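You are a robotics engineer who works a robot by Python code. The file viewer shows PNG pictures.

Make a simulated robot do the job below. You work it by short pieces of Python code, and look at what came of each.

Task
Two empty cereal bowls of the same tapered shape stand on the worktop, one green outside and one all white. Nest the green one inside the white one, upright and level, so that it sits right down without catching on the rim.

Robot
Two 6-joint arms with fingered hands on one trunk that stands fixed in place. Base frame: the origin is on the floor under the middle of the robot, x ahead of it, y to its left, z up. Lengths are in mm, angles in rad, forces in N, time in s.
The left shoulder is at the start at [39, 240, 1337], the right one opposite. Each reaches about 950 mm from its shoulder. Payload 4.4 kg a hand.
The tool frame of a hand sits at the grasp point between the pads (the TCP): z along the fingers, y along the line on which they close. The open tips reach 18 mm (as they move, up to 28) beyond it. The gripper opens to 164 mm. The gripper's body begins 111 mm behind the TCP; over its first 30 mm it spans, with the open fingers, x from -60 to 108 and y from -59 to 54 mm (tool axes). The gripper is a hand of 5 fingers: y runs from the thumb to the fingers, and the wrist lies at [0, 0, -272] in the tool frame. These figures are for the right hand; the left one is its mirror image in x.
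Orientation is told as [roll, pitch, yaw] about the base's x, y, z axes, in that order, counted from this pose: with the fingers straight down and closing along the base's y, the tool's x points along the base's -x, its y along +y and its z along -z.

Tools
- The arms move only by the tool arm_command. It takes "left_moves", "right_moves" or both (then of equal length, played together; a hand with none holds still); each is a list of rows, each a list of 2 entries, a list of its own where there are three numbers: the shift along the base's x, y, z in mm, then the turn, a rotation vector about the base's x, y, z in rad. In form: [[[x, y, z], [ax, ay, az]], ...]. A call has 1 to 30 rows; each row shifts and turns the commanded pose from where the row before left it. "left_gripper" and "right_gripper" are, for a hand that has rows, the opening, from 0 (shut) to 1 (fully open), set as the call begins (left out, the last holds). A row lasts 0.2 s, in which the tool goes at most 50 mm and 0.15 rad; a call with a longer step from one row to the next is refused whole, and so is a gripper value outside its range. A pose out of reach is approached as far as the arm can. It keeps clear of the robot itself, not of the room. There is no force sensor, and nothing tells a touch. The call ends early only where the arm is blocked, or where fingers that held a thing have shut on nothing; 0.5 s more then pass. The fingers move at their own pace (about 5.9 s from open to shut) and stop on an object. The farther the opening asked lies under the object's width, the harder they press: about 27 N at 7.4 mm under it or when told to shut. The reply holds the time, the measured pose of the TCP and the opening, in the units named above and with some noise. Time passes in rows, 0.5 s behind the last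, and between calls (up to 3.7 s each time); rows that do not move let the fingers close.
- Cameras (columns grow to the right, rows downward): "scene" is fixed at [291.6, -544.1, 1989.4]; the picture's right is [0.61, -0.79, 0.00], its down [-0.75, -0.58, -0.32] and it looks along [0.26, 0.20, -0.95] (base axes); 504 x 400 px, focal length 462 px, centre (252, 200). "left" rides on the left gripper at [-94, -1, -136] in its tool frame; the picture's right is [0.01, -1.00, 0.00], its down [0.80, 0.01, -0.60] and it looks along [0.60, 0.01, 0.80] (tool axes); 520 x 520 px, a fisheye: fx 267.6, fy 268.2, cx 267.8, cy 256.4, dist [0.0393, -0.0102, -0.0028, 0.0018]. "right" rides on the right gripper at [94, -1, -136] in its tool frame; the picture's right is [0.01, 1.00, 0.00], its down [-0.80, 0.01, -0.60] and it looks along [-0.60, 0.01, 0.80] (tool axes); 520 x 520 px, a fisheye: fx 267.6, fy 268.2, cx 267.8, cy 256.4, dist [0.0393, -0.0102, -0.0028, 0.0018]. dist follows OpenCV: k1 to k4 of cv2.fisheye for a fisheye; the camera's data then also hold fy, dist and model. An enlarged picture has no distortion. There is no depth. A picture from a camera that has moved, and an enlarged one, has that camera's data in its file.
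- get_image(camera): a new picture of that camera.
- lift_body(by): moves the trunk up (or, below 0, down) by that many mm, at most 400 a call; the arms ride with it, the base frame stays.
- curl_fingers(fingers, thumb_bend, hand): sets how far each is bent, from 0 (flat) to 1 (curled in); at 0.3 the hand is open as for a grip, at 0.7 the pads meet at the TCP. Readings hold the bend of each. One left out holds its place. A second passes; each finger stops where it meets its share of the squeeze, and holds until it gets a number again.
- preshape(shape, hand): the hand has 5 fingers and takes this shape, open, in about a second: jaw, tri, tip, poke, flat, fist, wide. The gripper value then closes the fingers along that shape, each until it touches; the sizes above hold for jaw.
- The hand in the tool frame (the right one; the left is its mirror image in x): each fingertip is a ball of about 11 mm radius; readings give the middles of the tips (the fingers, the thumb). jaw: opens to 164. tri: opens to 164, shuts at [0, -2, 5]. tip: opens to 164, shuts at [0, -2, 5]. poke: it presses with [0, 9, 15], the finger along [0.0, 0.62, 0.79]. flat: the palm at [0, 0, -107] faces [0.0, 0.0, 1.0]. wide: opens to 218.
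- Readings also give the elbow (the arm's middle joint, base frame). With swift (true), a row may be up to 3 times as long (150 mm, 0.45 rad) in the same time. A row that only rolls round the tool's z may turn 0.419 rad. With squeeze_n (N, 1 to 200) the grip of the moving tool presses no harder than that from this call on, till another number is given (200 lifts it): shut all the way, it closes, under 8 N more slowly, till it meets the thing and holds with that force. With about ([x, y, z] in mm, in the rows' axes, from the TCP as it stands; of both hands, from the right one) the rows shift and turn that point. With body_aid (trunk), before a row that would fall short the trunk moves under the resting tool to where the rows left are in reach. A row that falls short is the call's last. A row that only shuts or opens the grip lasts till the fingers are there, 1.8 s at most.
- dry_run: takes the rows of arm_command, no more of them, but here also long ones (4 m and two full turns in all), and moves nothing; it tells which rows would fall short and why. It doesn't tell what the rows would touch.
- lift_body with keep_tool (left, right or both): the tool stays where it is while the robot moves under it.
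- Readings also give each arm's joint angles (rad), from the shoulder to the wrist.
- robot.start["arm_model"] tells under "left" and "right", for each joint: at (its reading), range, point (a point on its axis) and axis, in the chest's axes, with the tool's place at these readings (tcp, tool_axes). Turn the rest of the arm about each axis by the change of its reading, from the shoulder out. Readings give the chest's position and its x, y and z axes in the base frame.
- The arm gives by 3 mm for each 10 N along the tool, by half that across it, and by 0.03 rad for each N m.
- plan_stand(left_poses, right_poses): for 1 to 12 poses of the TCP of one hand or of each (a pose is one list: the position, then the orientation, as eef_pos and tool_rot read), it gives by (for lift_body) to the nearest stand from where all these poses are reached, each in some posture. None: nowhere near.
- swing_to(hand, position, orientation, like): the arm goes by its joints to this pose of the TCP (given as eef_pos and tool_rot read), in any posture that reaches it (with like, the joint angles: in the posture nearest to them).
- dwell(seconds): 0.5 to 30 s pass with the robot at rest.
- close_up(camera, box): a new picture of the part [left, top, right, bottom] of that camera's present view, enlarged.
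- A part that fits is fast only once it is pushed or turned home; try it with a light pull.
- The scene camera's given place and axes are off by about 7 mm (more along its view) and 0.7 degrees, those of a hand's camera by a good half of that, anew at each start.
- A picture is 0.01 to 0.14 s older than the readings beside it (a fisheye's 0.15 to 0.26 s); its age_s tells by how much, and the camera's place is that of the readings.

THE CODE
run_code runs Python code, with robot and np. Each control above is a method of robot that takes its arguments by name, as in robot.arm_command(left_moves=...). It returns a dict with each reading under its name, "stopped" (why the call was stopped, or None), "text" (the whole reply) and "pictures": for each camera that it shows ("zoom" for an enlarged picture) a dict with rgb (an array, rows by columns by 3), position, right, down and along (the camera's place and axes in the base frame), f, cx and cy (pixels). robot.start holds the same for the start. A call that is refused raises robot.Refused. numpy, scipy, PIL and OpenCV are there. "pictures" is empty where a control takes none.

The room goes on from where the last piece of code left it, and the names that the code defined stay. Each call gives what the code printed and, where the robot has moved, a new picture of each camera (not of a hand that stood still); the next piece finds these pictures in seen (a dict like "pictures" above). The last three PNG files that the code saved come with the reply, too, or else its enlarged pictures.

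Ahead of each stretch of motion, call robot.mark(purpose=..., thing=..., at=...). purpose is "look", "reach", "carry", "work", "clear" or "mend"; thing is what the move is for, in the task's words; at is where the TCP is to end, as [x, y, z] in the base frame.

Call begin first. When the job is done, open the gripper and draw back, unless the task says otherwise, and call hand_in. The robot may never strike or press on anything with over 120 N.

Request:
begin()

```text
The code runs in /workdir/runs/start0.
time_s: 0.0
left_eef_pos: [653.3, 241.2, 997.2]
left_tool_rot: [0.001, 0.002, 0.0]
left_grip_width: 163.8
left_shape: jaw
left_bend: [0.3, 0.3]
left_fingertips: [[-43.7, 93.5, 5.5], [-13.3, 92.8, 5.9], [12.8, 93.2, 5.4], [43.4, 93.5, 6.4], [-0.2, -96.9, 3.5]]
left_joint angles: [0.944, 0.272, 0.0, 1.11, 0.316, -2.016, 1.737]
left_elbow: [340.1, 283.0, 1157.4]
right_eef_pos: [359.5, -435.8, 1219.8]
right_tool_rot: [0.0, 0.004, 0.0]
right_grip_width: 164.0
right_shape: jaw
right_bend: [0.3, 0.3]
right_fingertips: [[43.0, 92.7, 6.5], [14.0, 92.5, 6.8], [-13.9, 92.8, 6.9], [-43.3, 92.9, 7.0], [-0.1, -95.3, 3.5]]
right_joint angles: [0.374, 1.782, 0.0, 2.039, -1.21, 1.778, 2.152]
right_elbow: [70.0, -586.1, 1418.2]
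trunk travel left (down, up): [-581.0, 161.0]
chest position: [10.5, -3.7, 1327.1]
chest axes: [[0.9999, 0.0002, -0.0122], [-0.0002, 1.0, 0.0019], [0.0122, -0.0019, 0.9999]]
at 0 s; pictures: scene, right, left
```

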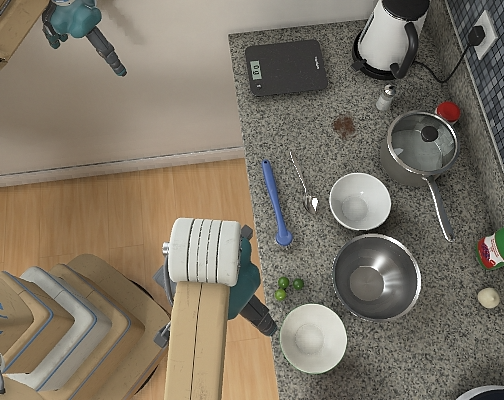

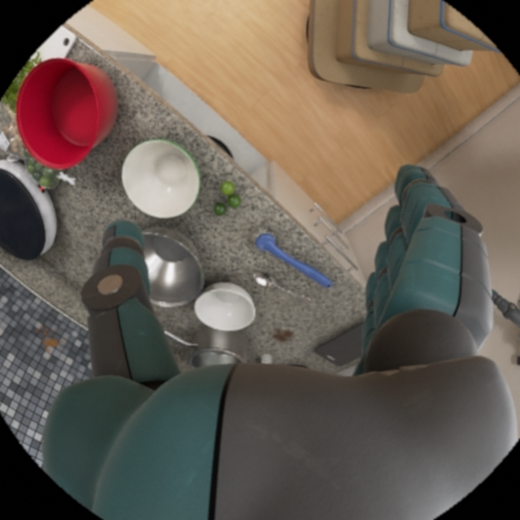

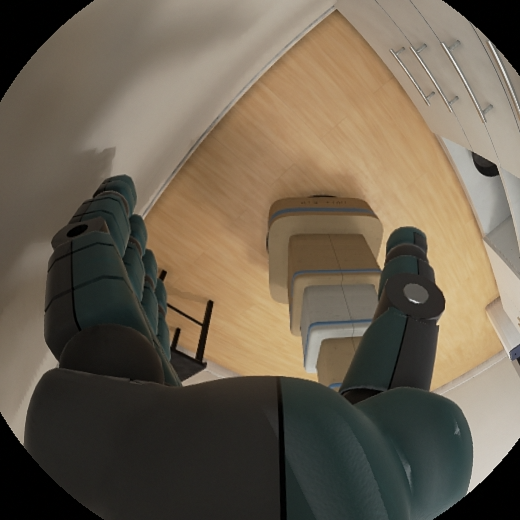

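```python
import json
s=robot.start
print(s.keys())
for k,v in s['pictures'].items():
    print(k,{a:(b if a!='rgb' else b.shape) for a,b in v.items()})
print(s['arm_model'])
from PIL import Image
z1=robot.close_up(camera='scene',box=[265,290,365,390])['pictures']['zoom']
z2=robot.close_up(camera='scene',box=[310,155,410,255])['pictures']['zoom']
z3=robot.close_up(camera='right',box=[105,125,225,245])['pictures']['zoom']
for z in (z1,z2,z3): print({a:(b if a!='rgb' else b.shape) for a,b in z.items()})
```

```text
dict_keys(['stopped', 'text', 'time_s', 'left_eef_pos', 'left_tool_rot', 'left_grip_width', 'left_shape', 'left_bend', 'left_fingertips', 'left_joint angles', 'left_elbow', 'right_eef_pos', 'right_tool_rot', 'right_grip_width', 'right_shape', 'right_bend', 'right_fingertips', 'right_joint angles', 'right_elbow', 'trunk travel left (down, up)', 'chest position', 'chest axes', 'pictures', 'arm_model'])
scene {'position': array([ 291.6, -544.1, 1989.4]), 'right': array([ 0.6092, -0.793 ,  0.    ]), 'down': array([-0.7504, -0.5765, -0.3234]), 'along': array([ 0.2565,  0.1971, -0.9462]), 'f': 461.9, 'cx': 252.0, 'cy': 200.0, 'age_s': 0.067, 'rgb': (400, 504, 3)}
right {'position': array([ 264.4, -437.1, 1356.5]), 'right': array([-0.012 ,  0.9999,  0.0021]), 'down': array([0.8013, 0.0084, 0.5982]), 'along': array([ 0.5981,  0.0088, -0.8014]), 'f': 267.6, 'cx': 267.8, 'cy': 256.4, 'fy': 268.2, 'dist': array([ 0.0393, -0.0102, -0.0028,  0.0018]), 'model': 'fisheye', 'age_s': 0.21, 'rgb': (520, 520, 3)}
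left {'position': array([ 748.1,  239.2, 1132.2]), 'right': array([-1.150e-02, -9.999e-01,  1.000e-04]), 'down': array([-0.7995,  0.0092,  0.6005]), 'along': array([-0.6005,  0.0068, -0.7996]), 'f': 267.6, 'cx': 267.8, 'cy': 256.4, 'fy': 268.2, 'dist': array([ 0.0393, -0.0102, -0.0028,  0.0018]), 'model': 'fisheye', 'age_s': 0.168, 'rgb': (520, 520, 3)}
{'left': {'at': [0.94335, 0.27279, 0.0, 1.10985, 0.31573, -2.01516, 1.73625], 'range': [[-1.15192, 2.96706], [-0.40143, 2.56563], [0.0, 0.0], [0.03491, 2.51327], [-2.86234, 2.86234], [-2.00713, 2.00713], [-3.00197, 3.00197]], 'point': [[12.0, 173.0, 0.8], [29.1, 242.4, 9.1], [115.3, 257.9, -50.7], [334.5, 286.8, -166.3], [441.2, 278.6, -146.1], [637.2, 245.8, -47.2], [638.1, 245.7, -102.2]], 'axis': [[0.0018, -0.9559, -0.2937], [0.5823, -0.2378, 0.7774], [0.0, 0.0, 0.0], [-0.0204, -0.9603, -0.2784], [-0.8831, 0.1479, -0.4453], [-0.165, -0.9863, -0.0004], [-0.017, 0.0025, 0.9999]], 'slides': [False, False, False, False, False, False, False], 'tcp': [641.8, 245.1, -319.2], 'tool_axes': [[-0.9999, 0.0002, -0.017], [0.0003, 1.0, -0.0025], [0.017, -0.0025, -0.9999]]}, 'right': {'at': [0.37437, 1.78233, 0.0, 2.03942, -1.21039, 1.77936, 2.15164], 'range': [[-1.15192, 2.96706], [-0.40143, 2.56563], [0.0, 0.0], [0.03491, 2.51327], [-2.86234, 2.86234], [-2.00713, 2.00713], [-3.00197, 3.00197]], 'point': [[12.0, -167.8, 1.4], [19.7, -239.4, 3.0], [23.0, -342.9, 26.1], [59.3, -580.9, 91.0], [158.2, -550.1, 124.7], [339.0, -430.8, 173.1], [339.8, -431.0, 118.1]], 'axis': [[-0.0018, -0.9548, 0.2974], [-0.9286, -0.1087, -0.3547], [0.0, 0.0, 0.0], [-0.3697, 0.1914, 0.9092], [0.8145, 0.5376, 0.218], [-0.5487, 0.8359, -0.0112], [0.0156, -0.0031, -0.9999]], 'slides': [False, False, False, False, False, False, False], 'tcp': [343.2, -431.7,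 -98.8], 'tool_axes': [[-0.9999, -0.0001, -0.0156], [0.0, 1.0, -0.0031], [0.0156, -0.0031, -0.9999]]}}
{'position': array([ 291.6, -544.1, 1989.4]), 'right': array([ 0.6092, -0.793 ,  0.    ]), 'down': array([-0.7504, -0.5765, -0.3234]), 'along': array([ 0.2565,  0.1971, -0.9462]), 'f': 1847.7, 'cx': 0.0, 'cy': -360.0, 'age_s': 0.067, 'rgb': (400, 504, 3)}
{'position': array([ 291.6, -544.1, 1989.4]), 'right': array([ 0.6092, -0.793 ,  0.    ]), 'down': array([-0.7504, -0.5765, -0.3234]), 'along': array([ 0.2565,  0.1971, -0.9462]), 'f': 1847.7, 'cx': -180.0, 'cy': 180.0, 'age_s': 0.067, 'rgb': (400, 504, 3)}
{'position': array([ 264.4, -437.1, 1356.5]), 'right': array([-0.012 ,  0.9999,  0.0021]), 'down': array([0.8013, 0.0084, 0.5982]), 'along': array([ 0.5981,  0.0088, -0.8014]), 'f': 883.2, 'cx': 662.3, 'cy': 545.3, 'age_s': 0.21, 'rgb': (520, 520, 3)}
at 0 s; pictures: 002_zoom.png, 003_zoom.png, 004_zoom.png
```

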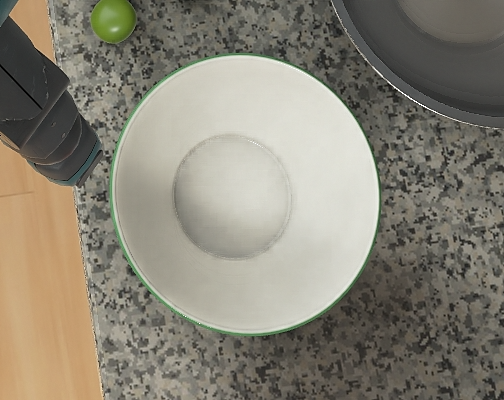

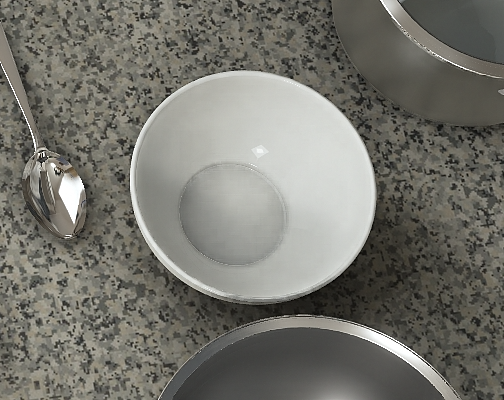

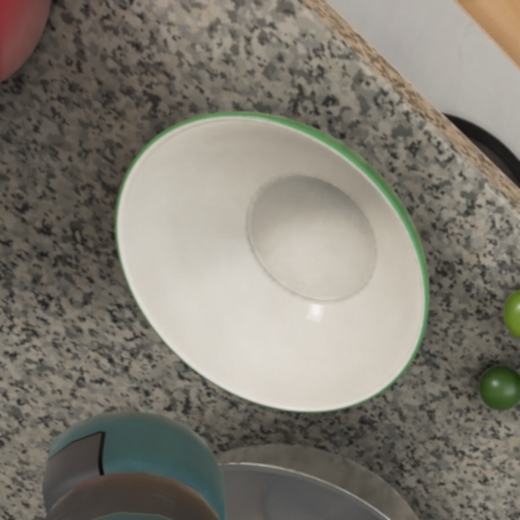

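```python
z4=robot.close_up(camera='right',box=[180,262,270,352])['pictures']['zoom']
print({a:(b if a!='rgb' else b.shape) for a,b in z4.items()})
Image.fromarray(z4['rgb']).resize((1040,1040),Image.BICUBIC).save('a.png')
Image.fromarray(s['pictures']['scene']['rgb']).resize((1260,1000),Image.BICUBIC).save('b.png')
Image.fromarray(s['pictures']['right']['rgb']).resize((1040,1040),Image.BICUBIC).save('c.png')
```

```text
{'position': array([ 264.4, -437.1, 1356.5]), 'right': array([-0.012 ,  0.9999,  0.0021]), 'down': array([0.8013, 0.0084, 0.5982]), 'along': array([ 0.5981,  0.0088, -0.8014]), 'f': 1434.5, 'cx': 506.8, 'cy': -30.2, 'age_s': 0.21, 'rgb': (520, 520, 3)}
at 0 s; pictures: a.png, b.png, c.png
```

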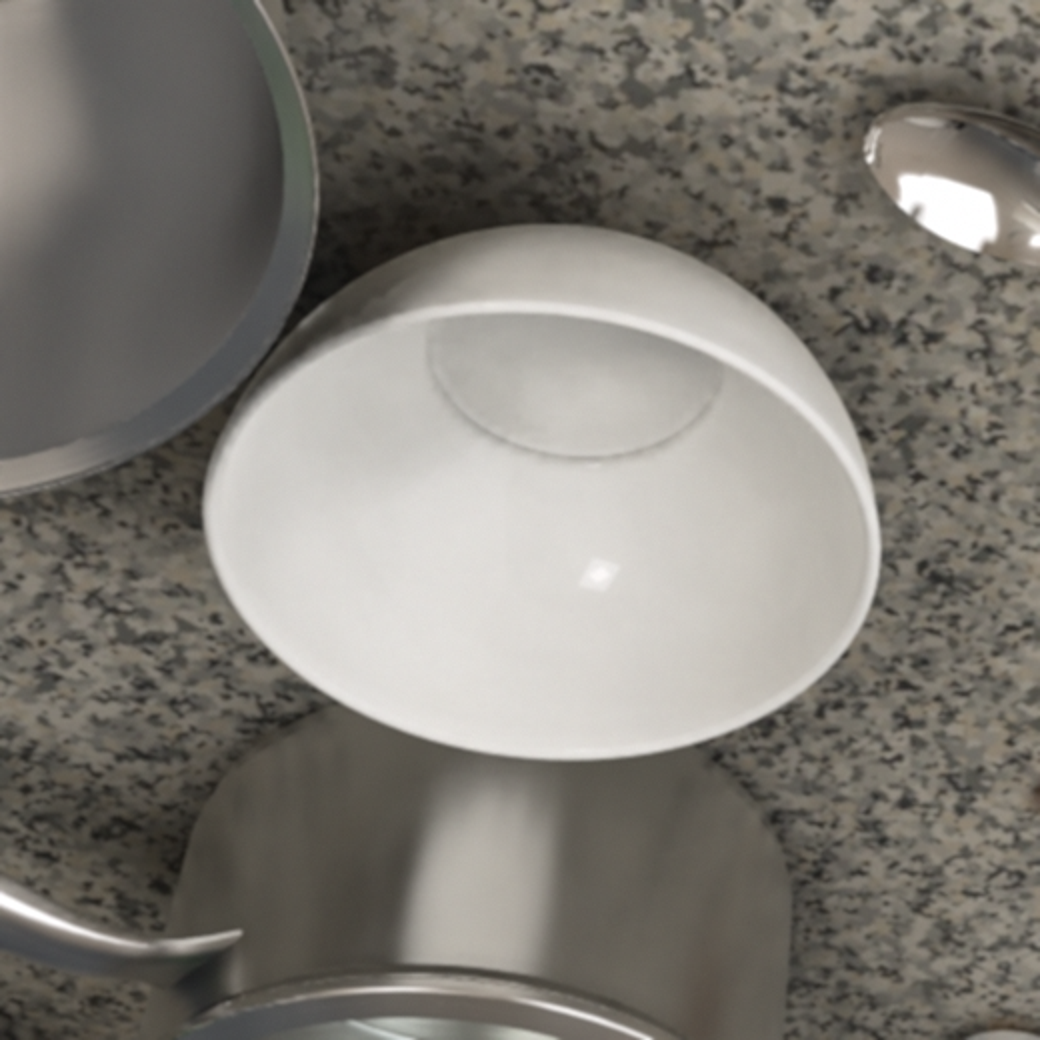

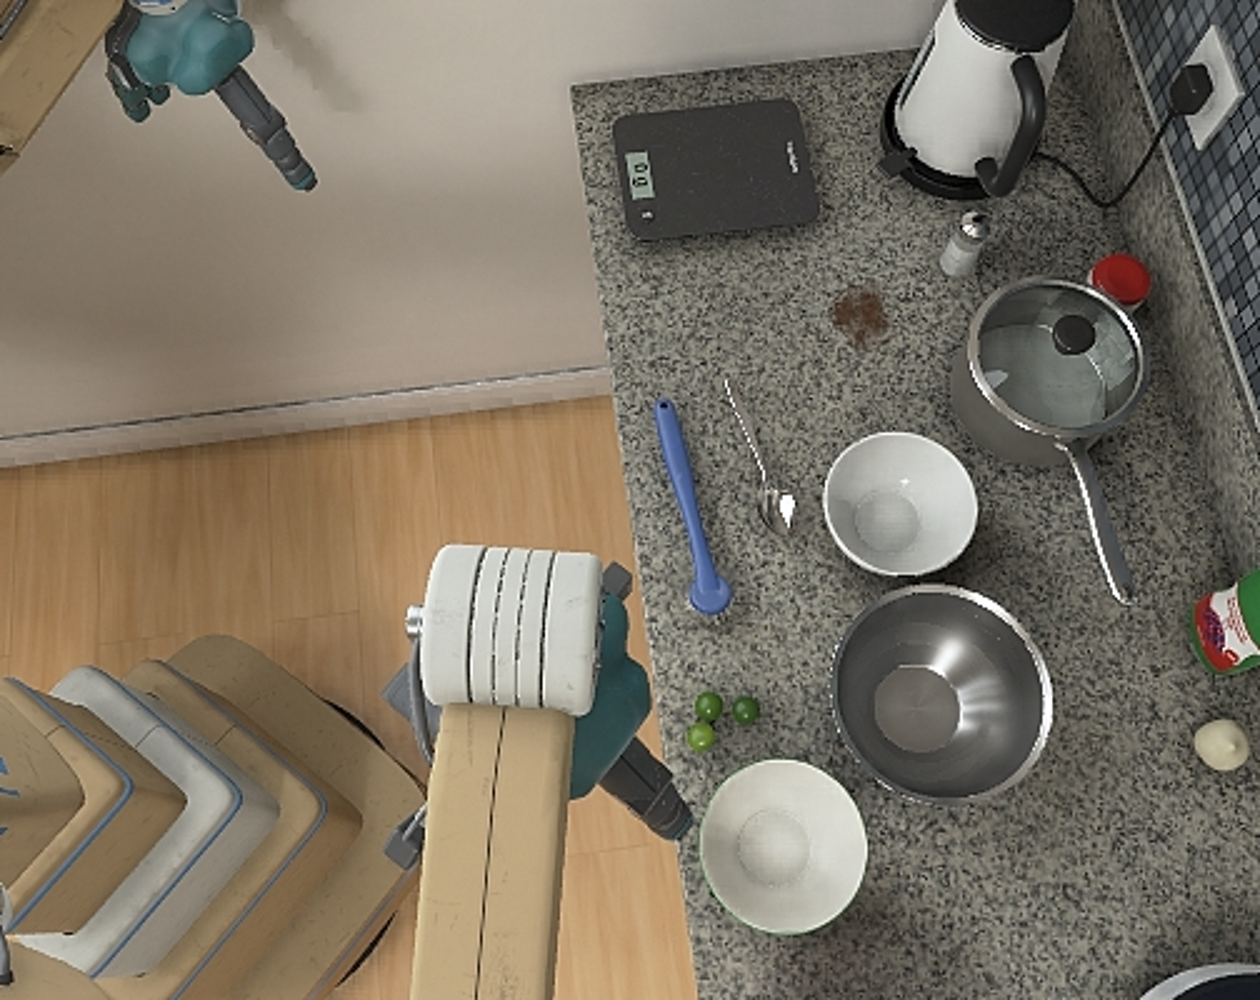

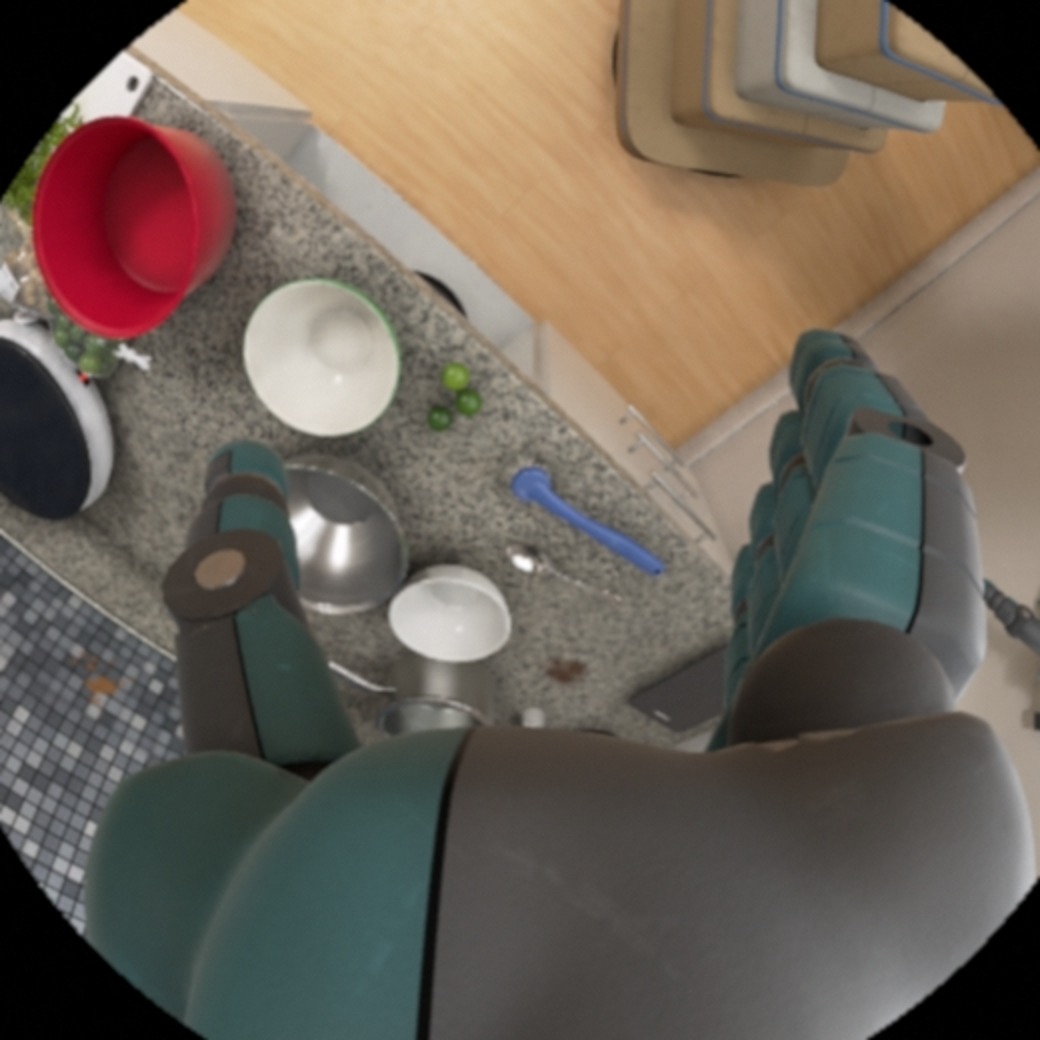

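```python
import cv2
from scipy.optimize import least_squares
from scipy.ndimage import map_coordinates, gaussian_filter
def ray(c,u,v):
    u=np.asarray(u,float);v=np.asarray(v,float)
    if c.get('model')=='fisheye':
        K=np.array([[c['f'],0,c['cx']],[0,c['fy'],c['cy']],[0,0,1]])
        p=cv2.fisheye.undistortPoints(np.stack([u,v],-1).reshape(-1,1,2),K,np.array(c['dist'])).reshape(u.shape+(2,))
        x,y=p[...,0],p[...,1]
    else:
        x=(u-c['cx'])/c['f'];y=(v-c['cy'])/c['f']
    d=x[...,None]*c['right']+y[...,None]*c['down']+c['along']
    return d/np.linalg.norm(d,axis=-1,keepdims=True)
def proj(c,P):
    P=np.asarray(P,float)-c['position']
    x=P@c['right'];y=P@c['down'];z=P@c['along']
    if c.get('model')=='fisheye':
        r=np.hypot(x,y);th=np.arctan2(r,z);k=c['dist']
        td=th*(1+k[0]*th**2+k[1]*th**4+k[2]*th**6+k[3]*th**8)
        return np.stack([c['cx']+c['f']*td*x/r,c['cy']+c['fy']*td*y/r],-1)
    return np.stack([c['cx']+c['f']*x/z,c['cy']+c['f']*y/z],-1)
def onz(c,u,v,z):
    d=ray(c,u,v);t=(z-c['position'][2])/d[...,2]
    return c['position']+t[...,None]*d
def tri(*obs):
    A=np.zeros((3,3));b=np.zeros(3)
    for c,u,v in obs:
        d=ray(c,u,v);M=np.eye(3)-np.outer(d,d);A+=M;b+=M@c['position']
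    P=np.linalg.solve(A,b)
    return P,[float(np.linalg.norm(np.cross(P-c['position'],ray(c,u,v)))) for c,u,v in obs]
def ell(pts,n=90):
    (cx,cy),(a,b),an=cv2.fitEllipse(np.array(pts,np.float32));an=np.radians(an)
    t=np.linspace(0,2*np.pi,n,endpoint=False)
    R=np.array([[np.cos(an),-np.sin(an)],[np.sin(an),np.cos(an)]])
    p=np.stack([a/2*np.cos(t),b/2*np.sin(t)],-1)@R.T+[cx,cy]
    nn=np.stack([b*np.cos(t),a*np.sin(t)],-1)@R.T
    return p,nn/np.linalg.norm(nn,axis=1,keepdims=True)
e1,_=ell([(109,195),(246,53),(382,197),(243,336),(148,96),(342,95),(342,294),(147,293)])
e2,_=ell([(130,183),(245,70),(377,195),(262,299),(170,95),(340,110),(345,265),(160,256)])
e3,_=ell([(115,230),(230,113),(428,295),(310,412),(143,148),(180,360),(350,158),(403,372)])
e4,_=ell(np.array([(203,510),(520,299),(881,550),(570,760),(300,677),(770,713),(760,368),(300,362)])/2)
def fit(views,x0):
    def res(p):
        r=[]
        for c,pts in views:
            Q=onz(c,pts[:,0],pts[:,1],p[2])
            r.append(np.hypot(Q[:,0]-p[0],Q[:,1]-p[1])-p[3])
        return np.concatenate(r)
    o=least_squares(res,x0);return o.x,np.sqrt(np.mean(o.fun**2))
print(fit([(z1,e1),(z3,e3)],[400,-600,900,75]))
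print(fit([(z2,e2),(z4,e4)],[700,-500,900,75]))
b1,_=ell([(174,197),(233,134),(292,197),(233,260),(191,153),(275,241)])
b2,_=ell([(179,211),(230,162),(287,216),(236,266),(193,175),(273,252)])
b3,_=ell([(247,225),(298,175),(376,250),(325,300),(260,189),(364,286)])
b4=np.array([(428,345),(440,390),(480,427),(530,450),(585,459),(640,451),(690,428),(720,392)])/2
print(fit([(z1,b1),(z3,b3)],[400,-600,850,35]))
print(fit([(z2,b2),(z4,b4)],[700,-500,850,35]))
S=s['pictures']['scene'];Rr=s['pictures']['right']
for nm,a,b in [('lime1',(701,737),(456,376)),('lime2',(708,706),(469,402)),('lime3',(746,710),(439,418)),('stain',(860,316),(566,670)),('brush',(665,405),(657,568))]:
    print(nm,tri((S,a[0]/2.5,a[1]/2.5),(Rr,b[0]/2,b[1]/2)))
```

```text
(array([ 410.50236748, -621.45686376,  944.33152535,   72.66817301]), np.float64(4.5346804067579685))
(array([ 730.61852325, -531.0094969 ,  947.06949014,   72.02606217]), np.float64(1.3423418906543592))
(array([ 409.82095101, -621.19947264,  889.94974783,   33.56318973]), np.float64(4.559503351504749))
(array([ 728.85345517, -532.84709941,  891.45519094,   33.88288394]), np.float64(0.7966386145050878))
lime1 (array([ 443.13072341, -508.51660541,  911.07020548]), [4.368490074431065, 4.368490074430831])
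lime2 (array([ 469.12663162, -497.37926082,  912.12773858]), [3.5081556312699633, 3.508155631270289])
lime3 (array([ 489.16556499, -527.68635671,  904.18575935]), [3.356185110444079, 3.3561851104442266])
stain (array([ 908.49502672, -382.60105618,  879.5690986 ]), [1.0122050627519332, 1.0122050627518568])
brush (array([ 694.71502967, -282.41343786,  888.91700331]), [2.1458125404147013, 2.1458125404146613])
at 0 s; pictures: none, as the robot has not moved
```

```python
a=robot.close_up(camera='scene',box=[30,0,140,88])['pictures']['zoom']
b=robot.close_up(camera='scene',box=[205,265,305,345])['pictures']['zoom']
c=robot.close_up(camera='right',box=[340,150,510,380])['pictures']['zoom']
Image.fromarray(a['rgb']).resize((1008,800),Image.BICUBIC).save('a.png')
Image.fromarray(b['rgb']).resize((1008,800),Image.BICUBIC).save('b.png')
Image.fromarray(c['rgb']).resize((1040,1040),Image.BICUBIC).save('c.png')
hl,hr,hf=a,b,c
```

```text
at 0 s; pictures: a.png, b.png, c.png
```

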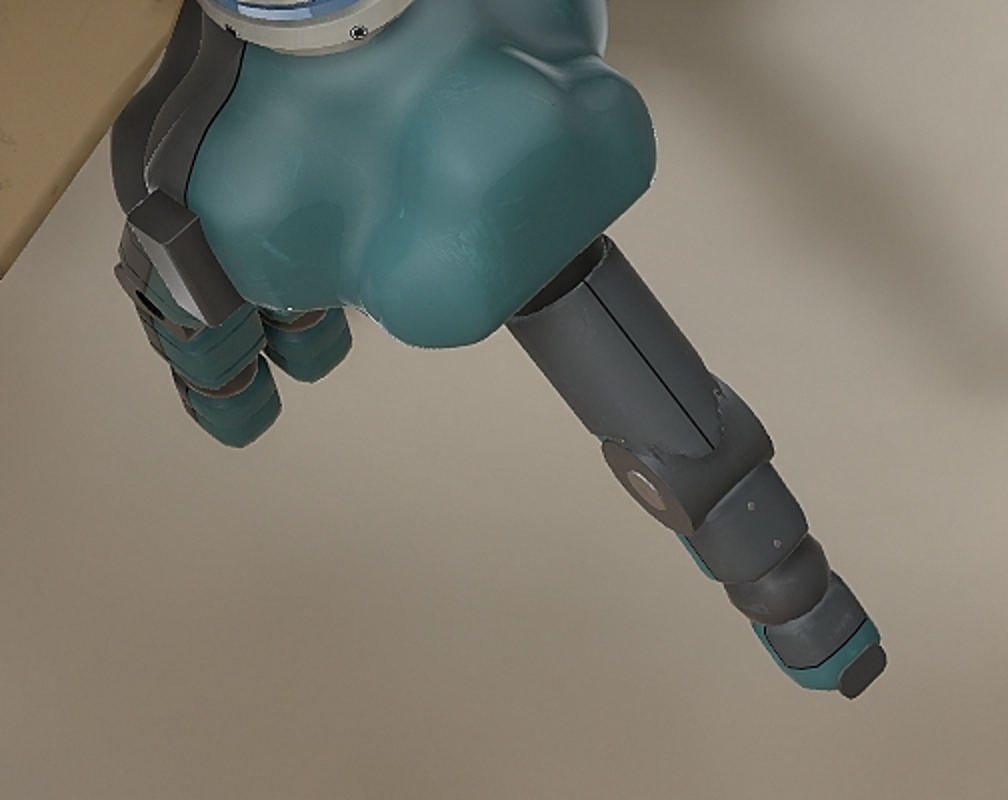

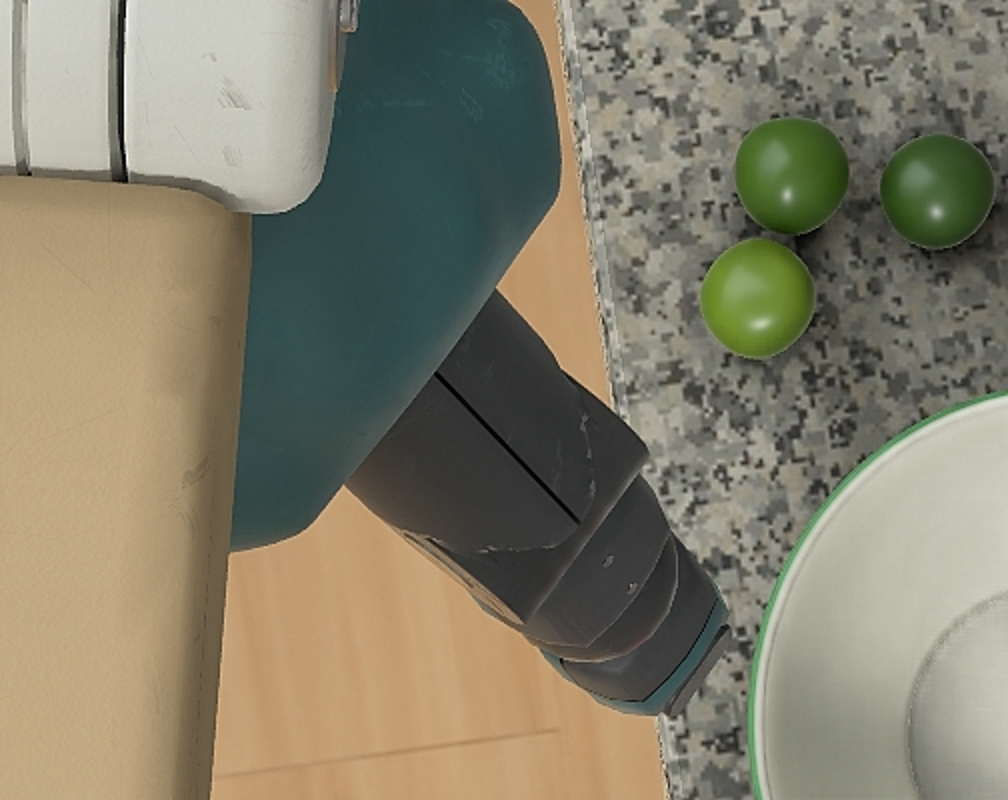

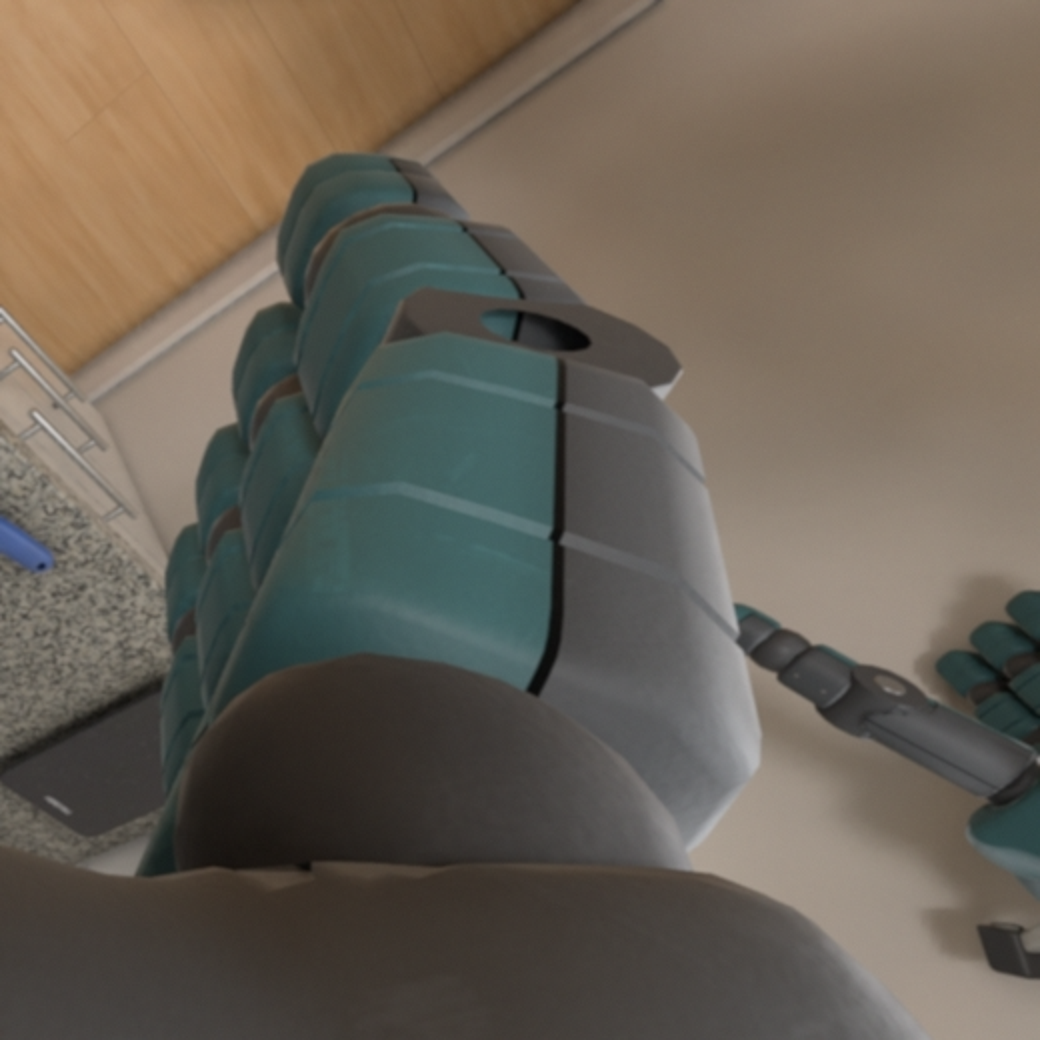

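```python
th=robot.close_up(camera='right',box=[50,205,200,395])['pictures']['zoom']
from scipy.spatial.transform import Rotation as Rot
R0=np.array([[-1,0,0],[0,1,0],[0,0,-1.]]).T
def toolR(rpy): return Rot.from_euler('xyz',rpy).as_matrix()@R0
def camtool(c,pos,rpy):
    R=toolR(rpy);d=dict(c)
    d['position']=R.T@(c['position']-np.array(pos))
    for k in('right','down','along'): d[k]=R.T@c[k]
    return d
tht=camtool(th,s['right_eef_pos'],s['right_tool_rot'])
print(tht['position'],tht['right'],tht['down'],tht['along'])
Rt=camtool(Rr,s['right_eef_pos'],s['right_tool_rot'])
def rectx(c,x,y0,y1,z0,z1,sc=5):
    Y,Z=np.meshgrid(np.arange(y0,y1,1/sc),np.arange(z0,z1,1/sc))
    uv=proj(c,np.stack([np.full_like(Y,x),Y,Z],-1)).astype(np.float32)
    im=cv2.remap(c['rgb'],uv[...,0],uv[...,1],cv2.INTER_CUBIC).copy()
    for y in range(int(np.ceil(y0/20)*20),y1,20):
        cv2.line(im,(int((y-y0)*sc),0),(int((y-y0)*sc),im.shape[0]),(255,255,0),1);cv2.putText(im,str(y),(int((y-y0)*sc)+2,12),0,.45,(255,0,0))
    for z in range(int(np.ceil(z0/20)*20),z1,20):
        cv2.line(im,(0,int((z-z0)*sc)),(im.shape[1],int((z-z0)*sc)),(255,255,0),1);cv2.putText(im,str(z),(2,int((z-z0)*sc)-2),0,.45,(255,0,0))
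    return im
Image.fromarray(np.hstack([rectx(tht,0,-130,-20,-110,40),rectx(tht,14,-130,-20,-110,40)])).save('a.png')
hft=camtool(hf,s['right_eef_pos'],s['right_tool_rot'])
Image.fromarray(np.hstack([rectx(hft,43,20,130,-110,40),rectx(hft,55,20,130,-110,40)])).save('b.png')
Image.fromarray(th['rgb']).resize((1040,1040),Image.BICUBIC).save('c.png')
```

```text
[  95.64603774   -1.3        -136.31850742] [ 0.0120083   0.9999     -0.00205198] [-0.7989008   0.0084     -0.60140041] [-0.60130081  0.0088      0.7990012 ]
at 0 s; pictures: a.png, b.png, c.png
```

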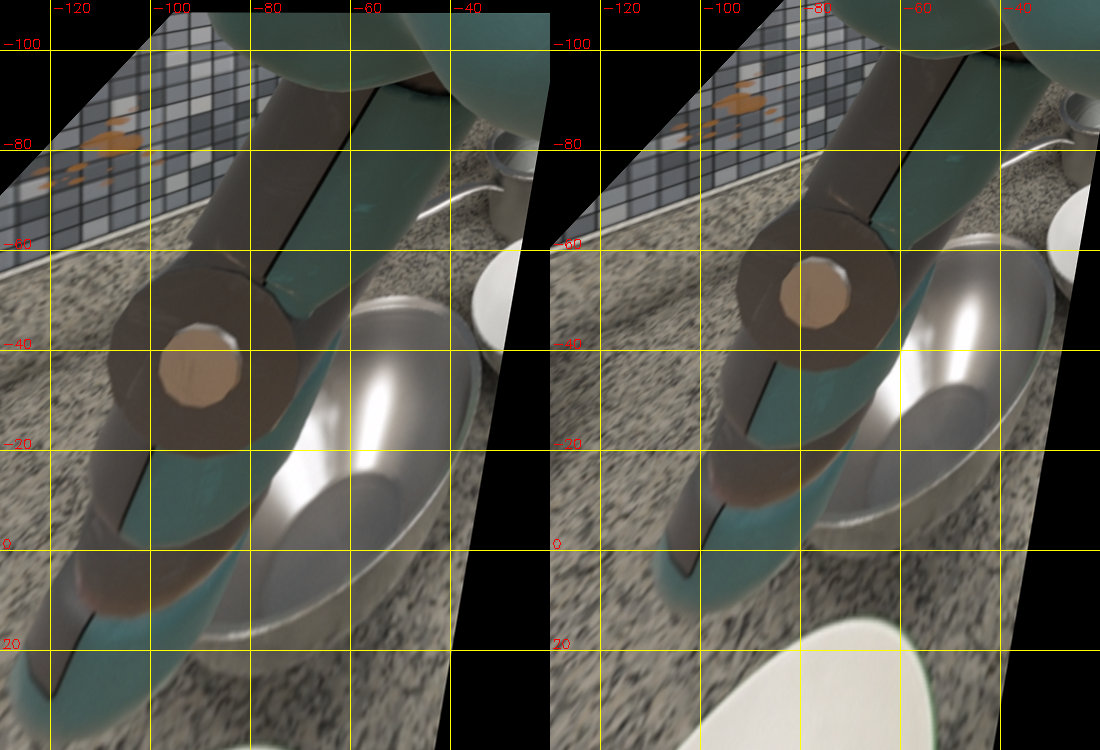

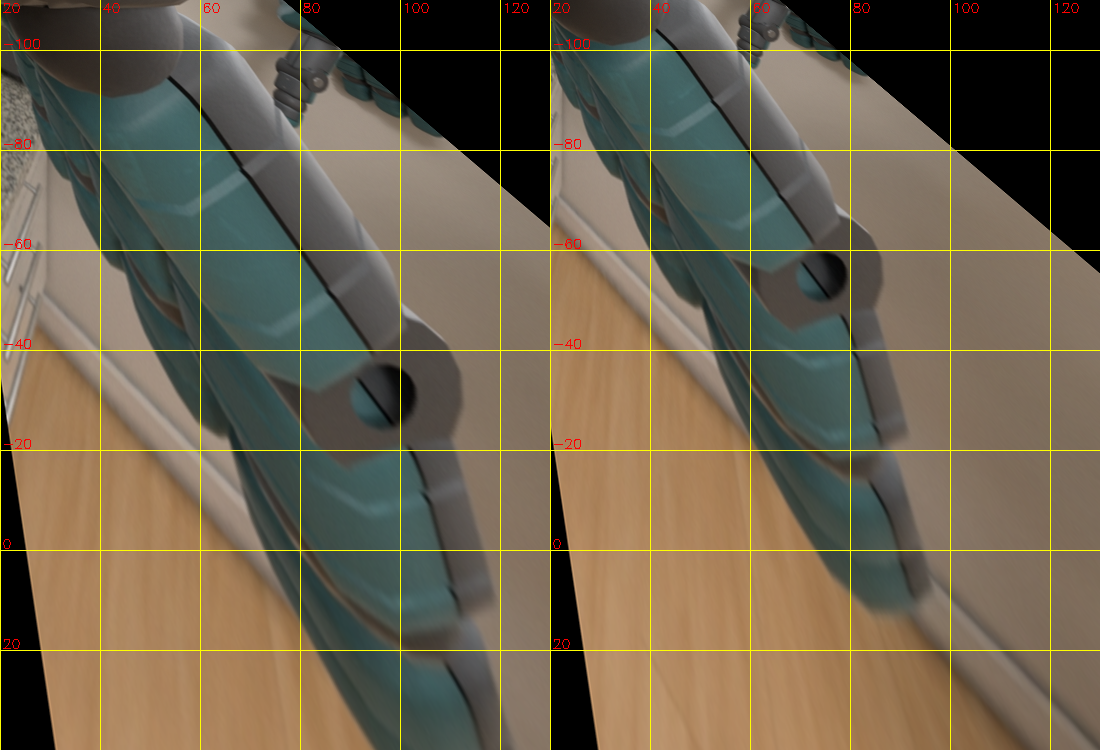

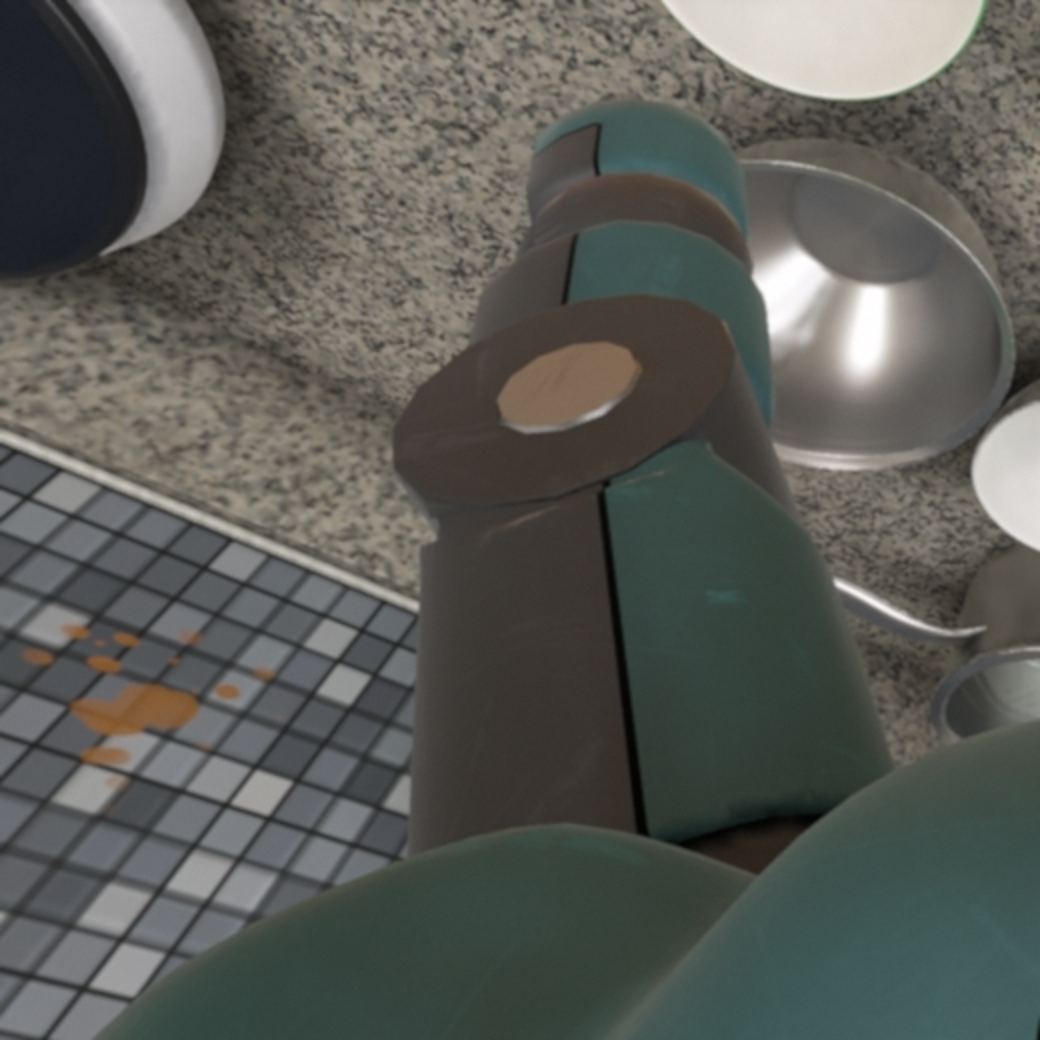

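```python
for yaw in (0,0.3):
    r=robot.plan_stand(right_poses=[[410,-621,945,0,0,yaw],[410,-621,1080,0,0,yaw],[730,-531,1060,0,0,yaw],[730,-531,960,0,0,yaw]])
    print(r['text'])
r=robot.dry_run(right_moves=[[[50,-185,-170],[0,0,0.3]],[[0,0,-100],[0,0,0]],[[0,0,110],[0,0,0]],[[320,90,0],[0,0,0]],[[0,0,-100],[0,0,0]]])
print(r['text'])
for nm,p,z in [('corner',(229,34),880),('wall2',(365,20),880),('edge',(278,399),880),('skirt1',(0,187),0),('skirt2',(243,158),0)]:
    print(nm,onz(S,p[0],p[1],z))
```

```text
by: None
by: None
right hand would fall short: row 4, 5 (row 4: the arm is stretched; short by 80.0 mm and 0.0 rad; no clear posture reaches the last pose from here; it does with the tool turned by [-0.244, -0.471, 0.0] rad about the base axes; with body_aid the robot looks for a place from which the rows are in reach)
right fingertips at the last pose, as now bent (base frame): [[655.0, -456.0, 954.0], [683.0, -447.0, 954.0], [710.0, -439.0, 954.0], [738.0, -430.0, 954.0], [752.0, -624.0, 957.0]]
corner [954.38354923  49.07598476 880.        ]
wall2 [1235.69354086 -236.02477845  880.        ]
edge [ 258.38247758 -642.11937601  880.        ]
skirt1 [175.38379654 827.24182474   0.        ]
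skirt2 [9.70497986e+02 3.08766860e+01 2.27373675e-13]
at 0 s; pictures: scene
```

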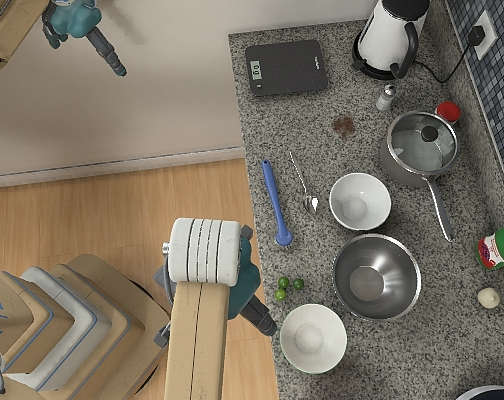

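```python
sz=[robot.close_up(camera='scene',box=bx)['pictures']['zoom'] for bx in ([255,250,444,400],[245,110,434,260],[330,100,504,238],[315,215,504,365])]
rz=[robot.close_up(camera='right',box=bx)['pictures']['zoom'] for bx in ([90,100,260,270],[180,190,350,360],[20,180,190,350])]
def rectz(c,z,x0,x1,y0,y1,sc=1):
    # picture: columns = -y, rows = -x
    X,Y=np.meshgrid(np.arange(x1,x0,-1/sc),np.arange(y1,y0,-1/sc),indexing='ij')
    uv=proj(c,np.stack([X,Y,np.full_like(X,z)],-1)).astype(np.float32)
    return cv2.remap(c['rgb'],uv[...,0],uv[...,1],cv2.INTER_CUBIC)
box=(200,1050,-950,-200)
def mos(L,z=880):
    o=None
    for c in L:
        im=rectz(c,z,*box)
        o=im if o is None else np.where(o.sum(-1,keepdims=True)>0,o,im)
    return o
Image.fromarray(np.hstack([mos(sz),mos(rz)])).save('a.png')
Image.fromarray(sz[3]['rgb']).resize((1008,800),Image.BICUBIC).save('b.png')
Image.fromarray(sz[2]['rgb']).resize((1008,800),Image.BICUBIC).save('c.png')
```

```text
at 0 s; pictures: a.png, b.png, c.png
```

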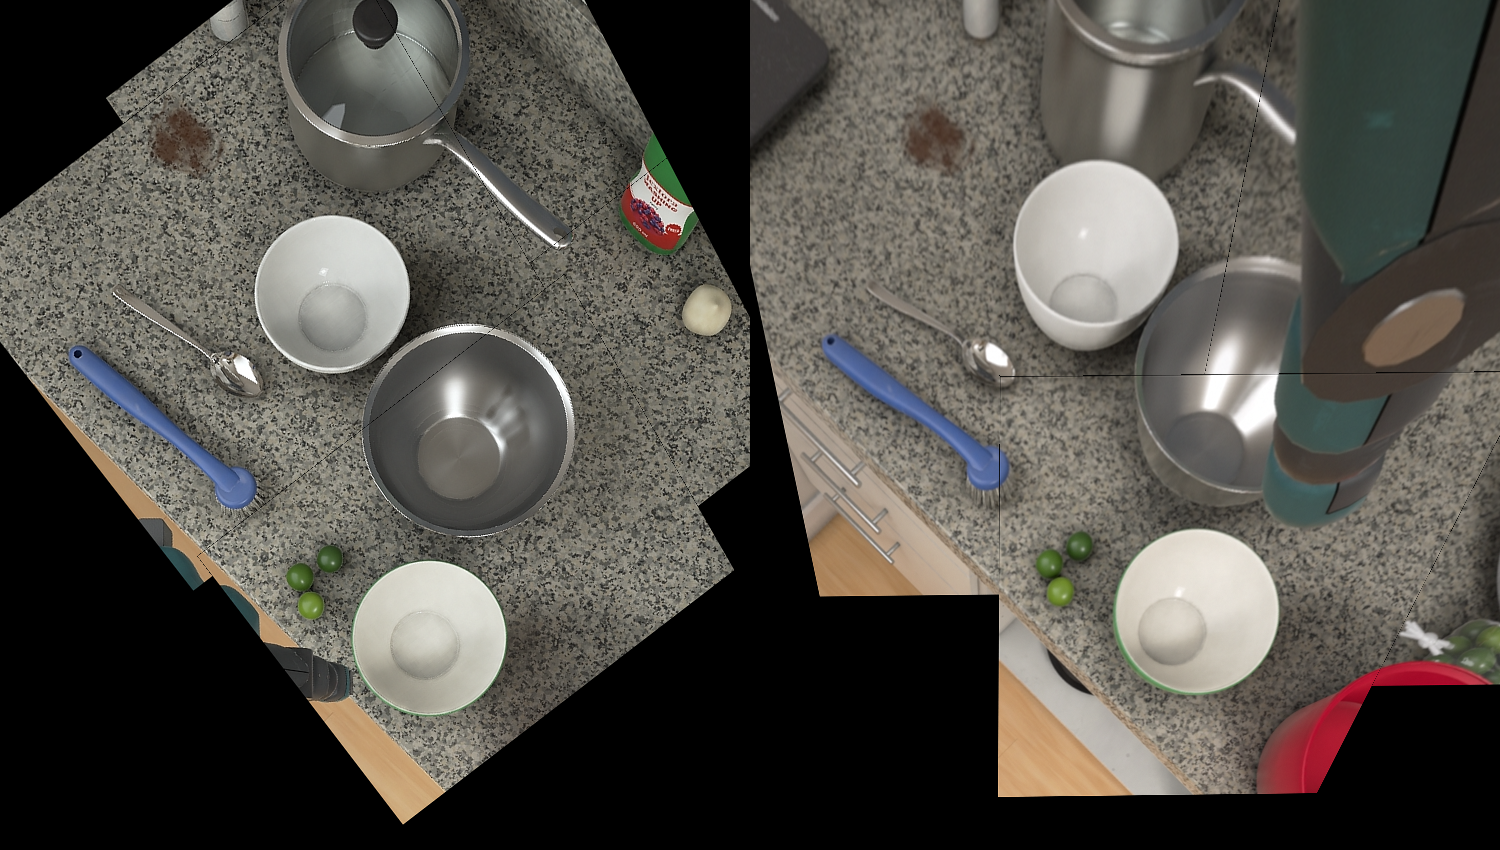

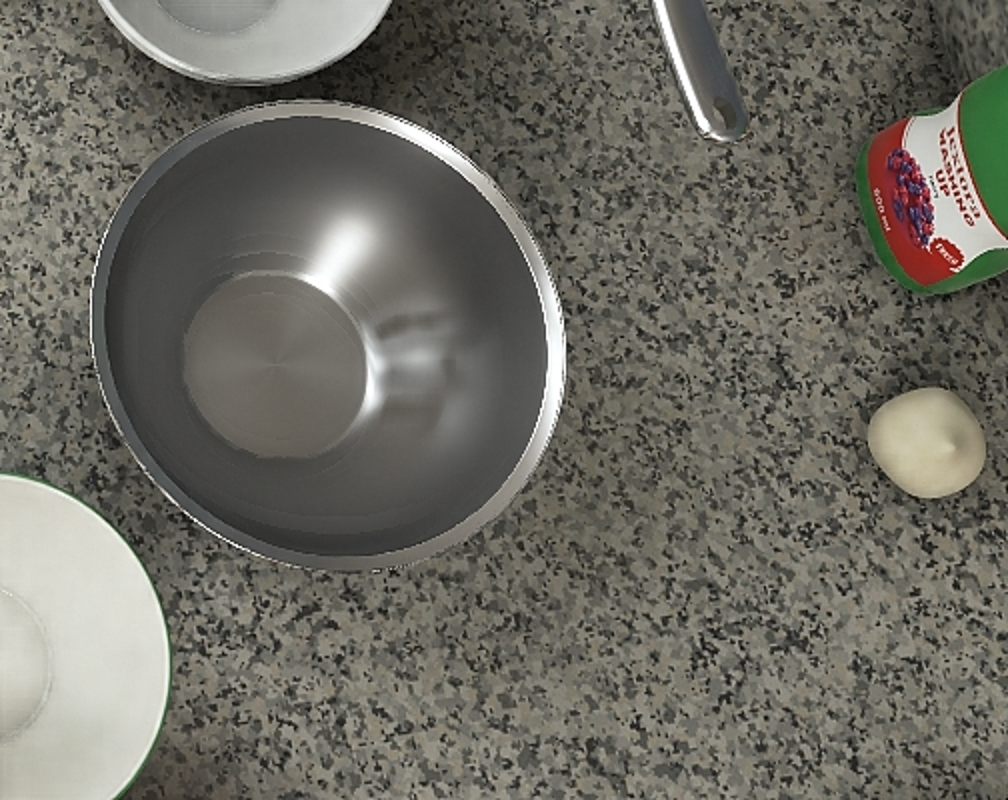

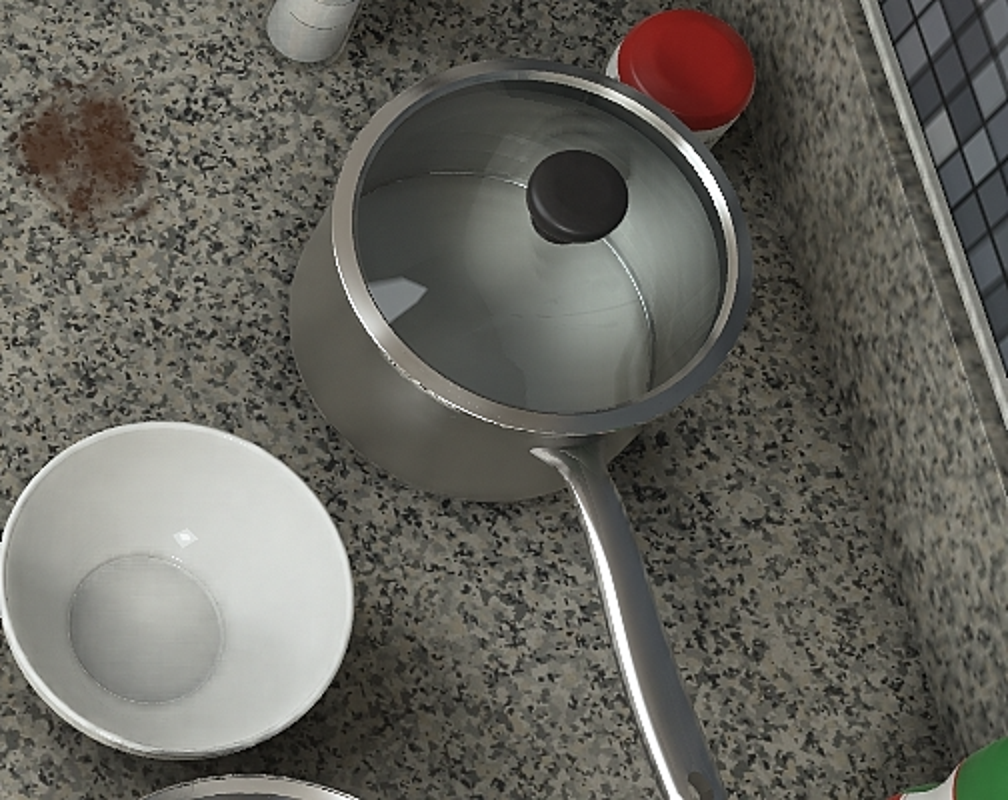

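```python
def gray(im):
    g=cv2.cvtColor(im,cv2.COLOR_RGB2GRAY).astype(np.float32)
    return gaussian_filter(g,1.0)-gaussian_filter(g,5)
def match(ca,cb,z=880,step=25,h=18,sr=20,thr=0.65):
    A0=rectz(ca,z,*box);B0=rectz(cb,z,*box);A=gray(A0);B=gray(B0)
    va=A0.sum(-1)>0;vb=B0.sum(-1)>0
    out=[]
    for i in range(h+sr,A.shape[0]-h-sr,step):
        for j in range(h+sr,A.shape[1]-h-sr,step):
            if not va[i-h:i+h+1,j-h:j+h+1].all() or not vb[i-h-8:i+h+9,j-h-8:j+h+9].all(): continue
            T=A[i-h:i+h+1,j-h:j+h+1]
            # grain everywhere in the patch
            if min(np.abs(T[a:a+12,b:b+12]).mean() for a in (0,12,24) for b in (0,12,24))<4: continue
            M=cv2.matchTemplate(B[i-h-sr:i+h+sr+1,j-h-sr:j+h+sr+1],T,cv2.TM_CCOEFF_NORMED)
            a,b=np.unravel_index(M.argmax(),M.shape)
            if M[a,b]<thr or a in(0,2*sr) or b in (0,2*sr): continue
            da=0.5*(M[a-1,b]-M[a+1,b])/(M[a-1,b]-2*M[a,b]+M[a+1,b]);db=0.5*(M[a,b-1]-M[a,b+1])/(M[a,b-1]-2*M[a,b]+M[a,b+1])
            Pa=[box[1]-i,box[3]-j,z];Pb=[box[1]-(i+a-sr+da),box[3]-(j+b-sr+db),z]
            out.append(np.r_[proj(ca,Pa),proj(cb,Pb)])
    return np.array(out)
for c in sz+[z1,z2,S,hl,hr]: c['cam']='scene'
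for c in rz+[z3,z4,Rr,th,hf]: c['cam']='right'
MM=[]
for ca in sz:
    for cb in rz:
        m=match(ca,cb)
        if len(m): MM.append((ca,cb,m))
print([len(m[2]) for m in MM])
def corr(c,p):
    q=p[0:6] if c['cam']=='scene' else p[6:12]
    R=np.stack([c['right'],c['down'],c['along']],1)
    d=dict(c);d['position']=c['position']+R@q[:3]
    R2=R@Rot.from_rotvec(q[3:]).as_matrix()
    d['right'],d['down'],d['along']=R2.T
    return d
sig=np.r_[4,4,7,[0.007]*3,[2.3]*3,[0.004]*3]
def res(p):
    r=[p[:12]/sig]
    for ca,cb,m in MM:
        r.append(((onz(corr(ca,p),m[:,0],m[:,1],p[12])-onz(corr(cb,p),m[:,2],m[:,3],p[12]))[:,:2]).ravel()/0.7)
    return np.concatenate(r)
o=least_squares(res,np.r_[np.zeros(12),880],loss='soft_l1',x_scale=np.r_[sig,5]);P=o.x
print(P.round(4),np.median(np.abs(o.fun[12:]))*0.7, np.sqrt(np.diag(np.linalg.inv(o.jac.T@o.jac))).round(4))
C=lambda c:corr(c,P)
print('green',fit([(C(z1),e1),(C(z3),e3)],[400,-600,900,75]))
print('white',fit([(C(z2),e2),(C(z4),e4)],[700,-500,900,75]))
print(fit([(C(z1),b1),(C(z3),b3)],[400,-600,850,35]))
print(fit([(C(z2),b2),(C(z4),b4)],[700,-500,850,35]))
st1,_=ell(np.array([(90,310),(305,99),(567,355),(355,572),(150,165),(490,170),(510,505),(165,495)])/2)
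st2=np.array([(760,161),(860,175),(950,230),(1013,330),(990,410),(920,458),(850,470),(790,462)])/2
print('steel',fit([(C(sz[3]),st1),(C(th),st2)],[600,-660,950,100]))
pt1,_=ell(np.array([(332,220),(520,58),(752,265),(565,435),(390,105),(690,130),(700,385),(400,365)])/2)
pt2=np.array([(380,722),(400,703),(430,697),(465,703),(488,722)])/2
print('pot',fit([(C(sz[2]),pt1),(C(Rr),pt2)],[900,-560,1000,90]))
```

```text
[43, 14, 26, 8, 93, 27, 5, 17, 5, 13]
[ 1.784100e+00  5.332000e-01  2.481470e+01  5.200000e-03  4.500000e-03
  3.600000e-03  3.966000e-01  1.419000e-01 -8.811000e-01  9.000000e-04
  6.000000e-04 -4.000000e-04  8.761354e+02] 0.05366729513409041 [3.72680e+00 3.74850e+00 1.95713e+01 4.90000e-03 4.10000e-03 3.60000e-03
 2.21260e+00 2.29190e+00 2.53040e+00 2.00000e-03 2.60000e-03 3.10000e-03
 1.58444e+01]
green (array([ 416.29957741, -619.53160047,  941.10556138,   72.27815857]), np.float64(0.8652505863574663))
white (array([ 736.66104777, -530.39638467,  941.95658671,   71.97083924]), np.float64(0.6536527223208536))
(array([ 416.53122692, -619.94364608,  883.36028441,   33.30292049]), np.float64(0.5849637320891645))
(array([ 736.58574079, -531.34825642,  885.14083479,   33.46481179]), np.float64(0.3869668721030323))
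steel (array([ 601.65555957, -654.27115883,  964.98289612,   96.88750264]), np.float64(0.6957870280736212))
pot (array([ 946.06269548, -570.53137117,  964.2691047 ,   86.07507673]), np.float64(1.0657189076522824))
at 0 s; pictures: none, as the robot has not moved
```

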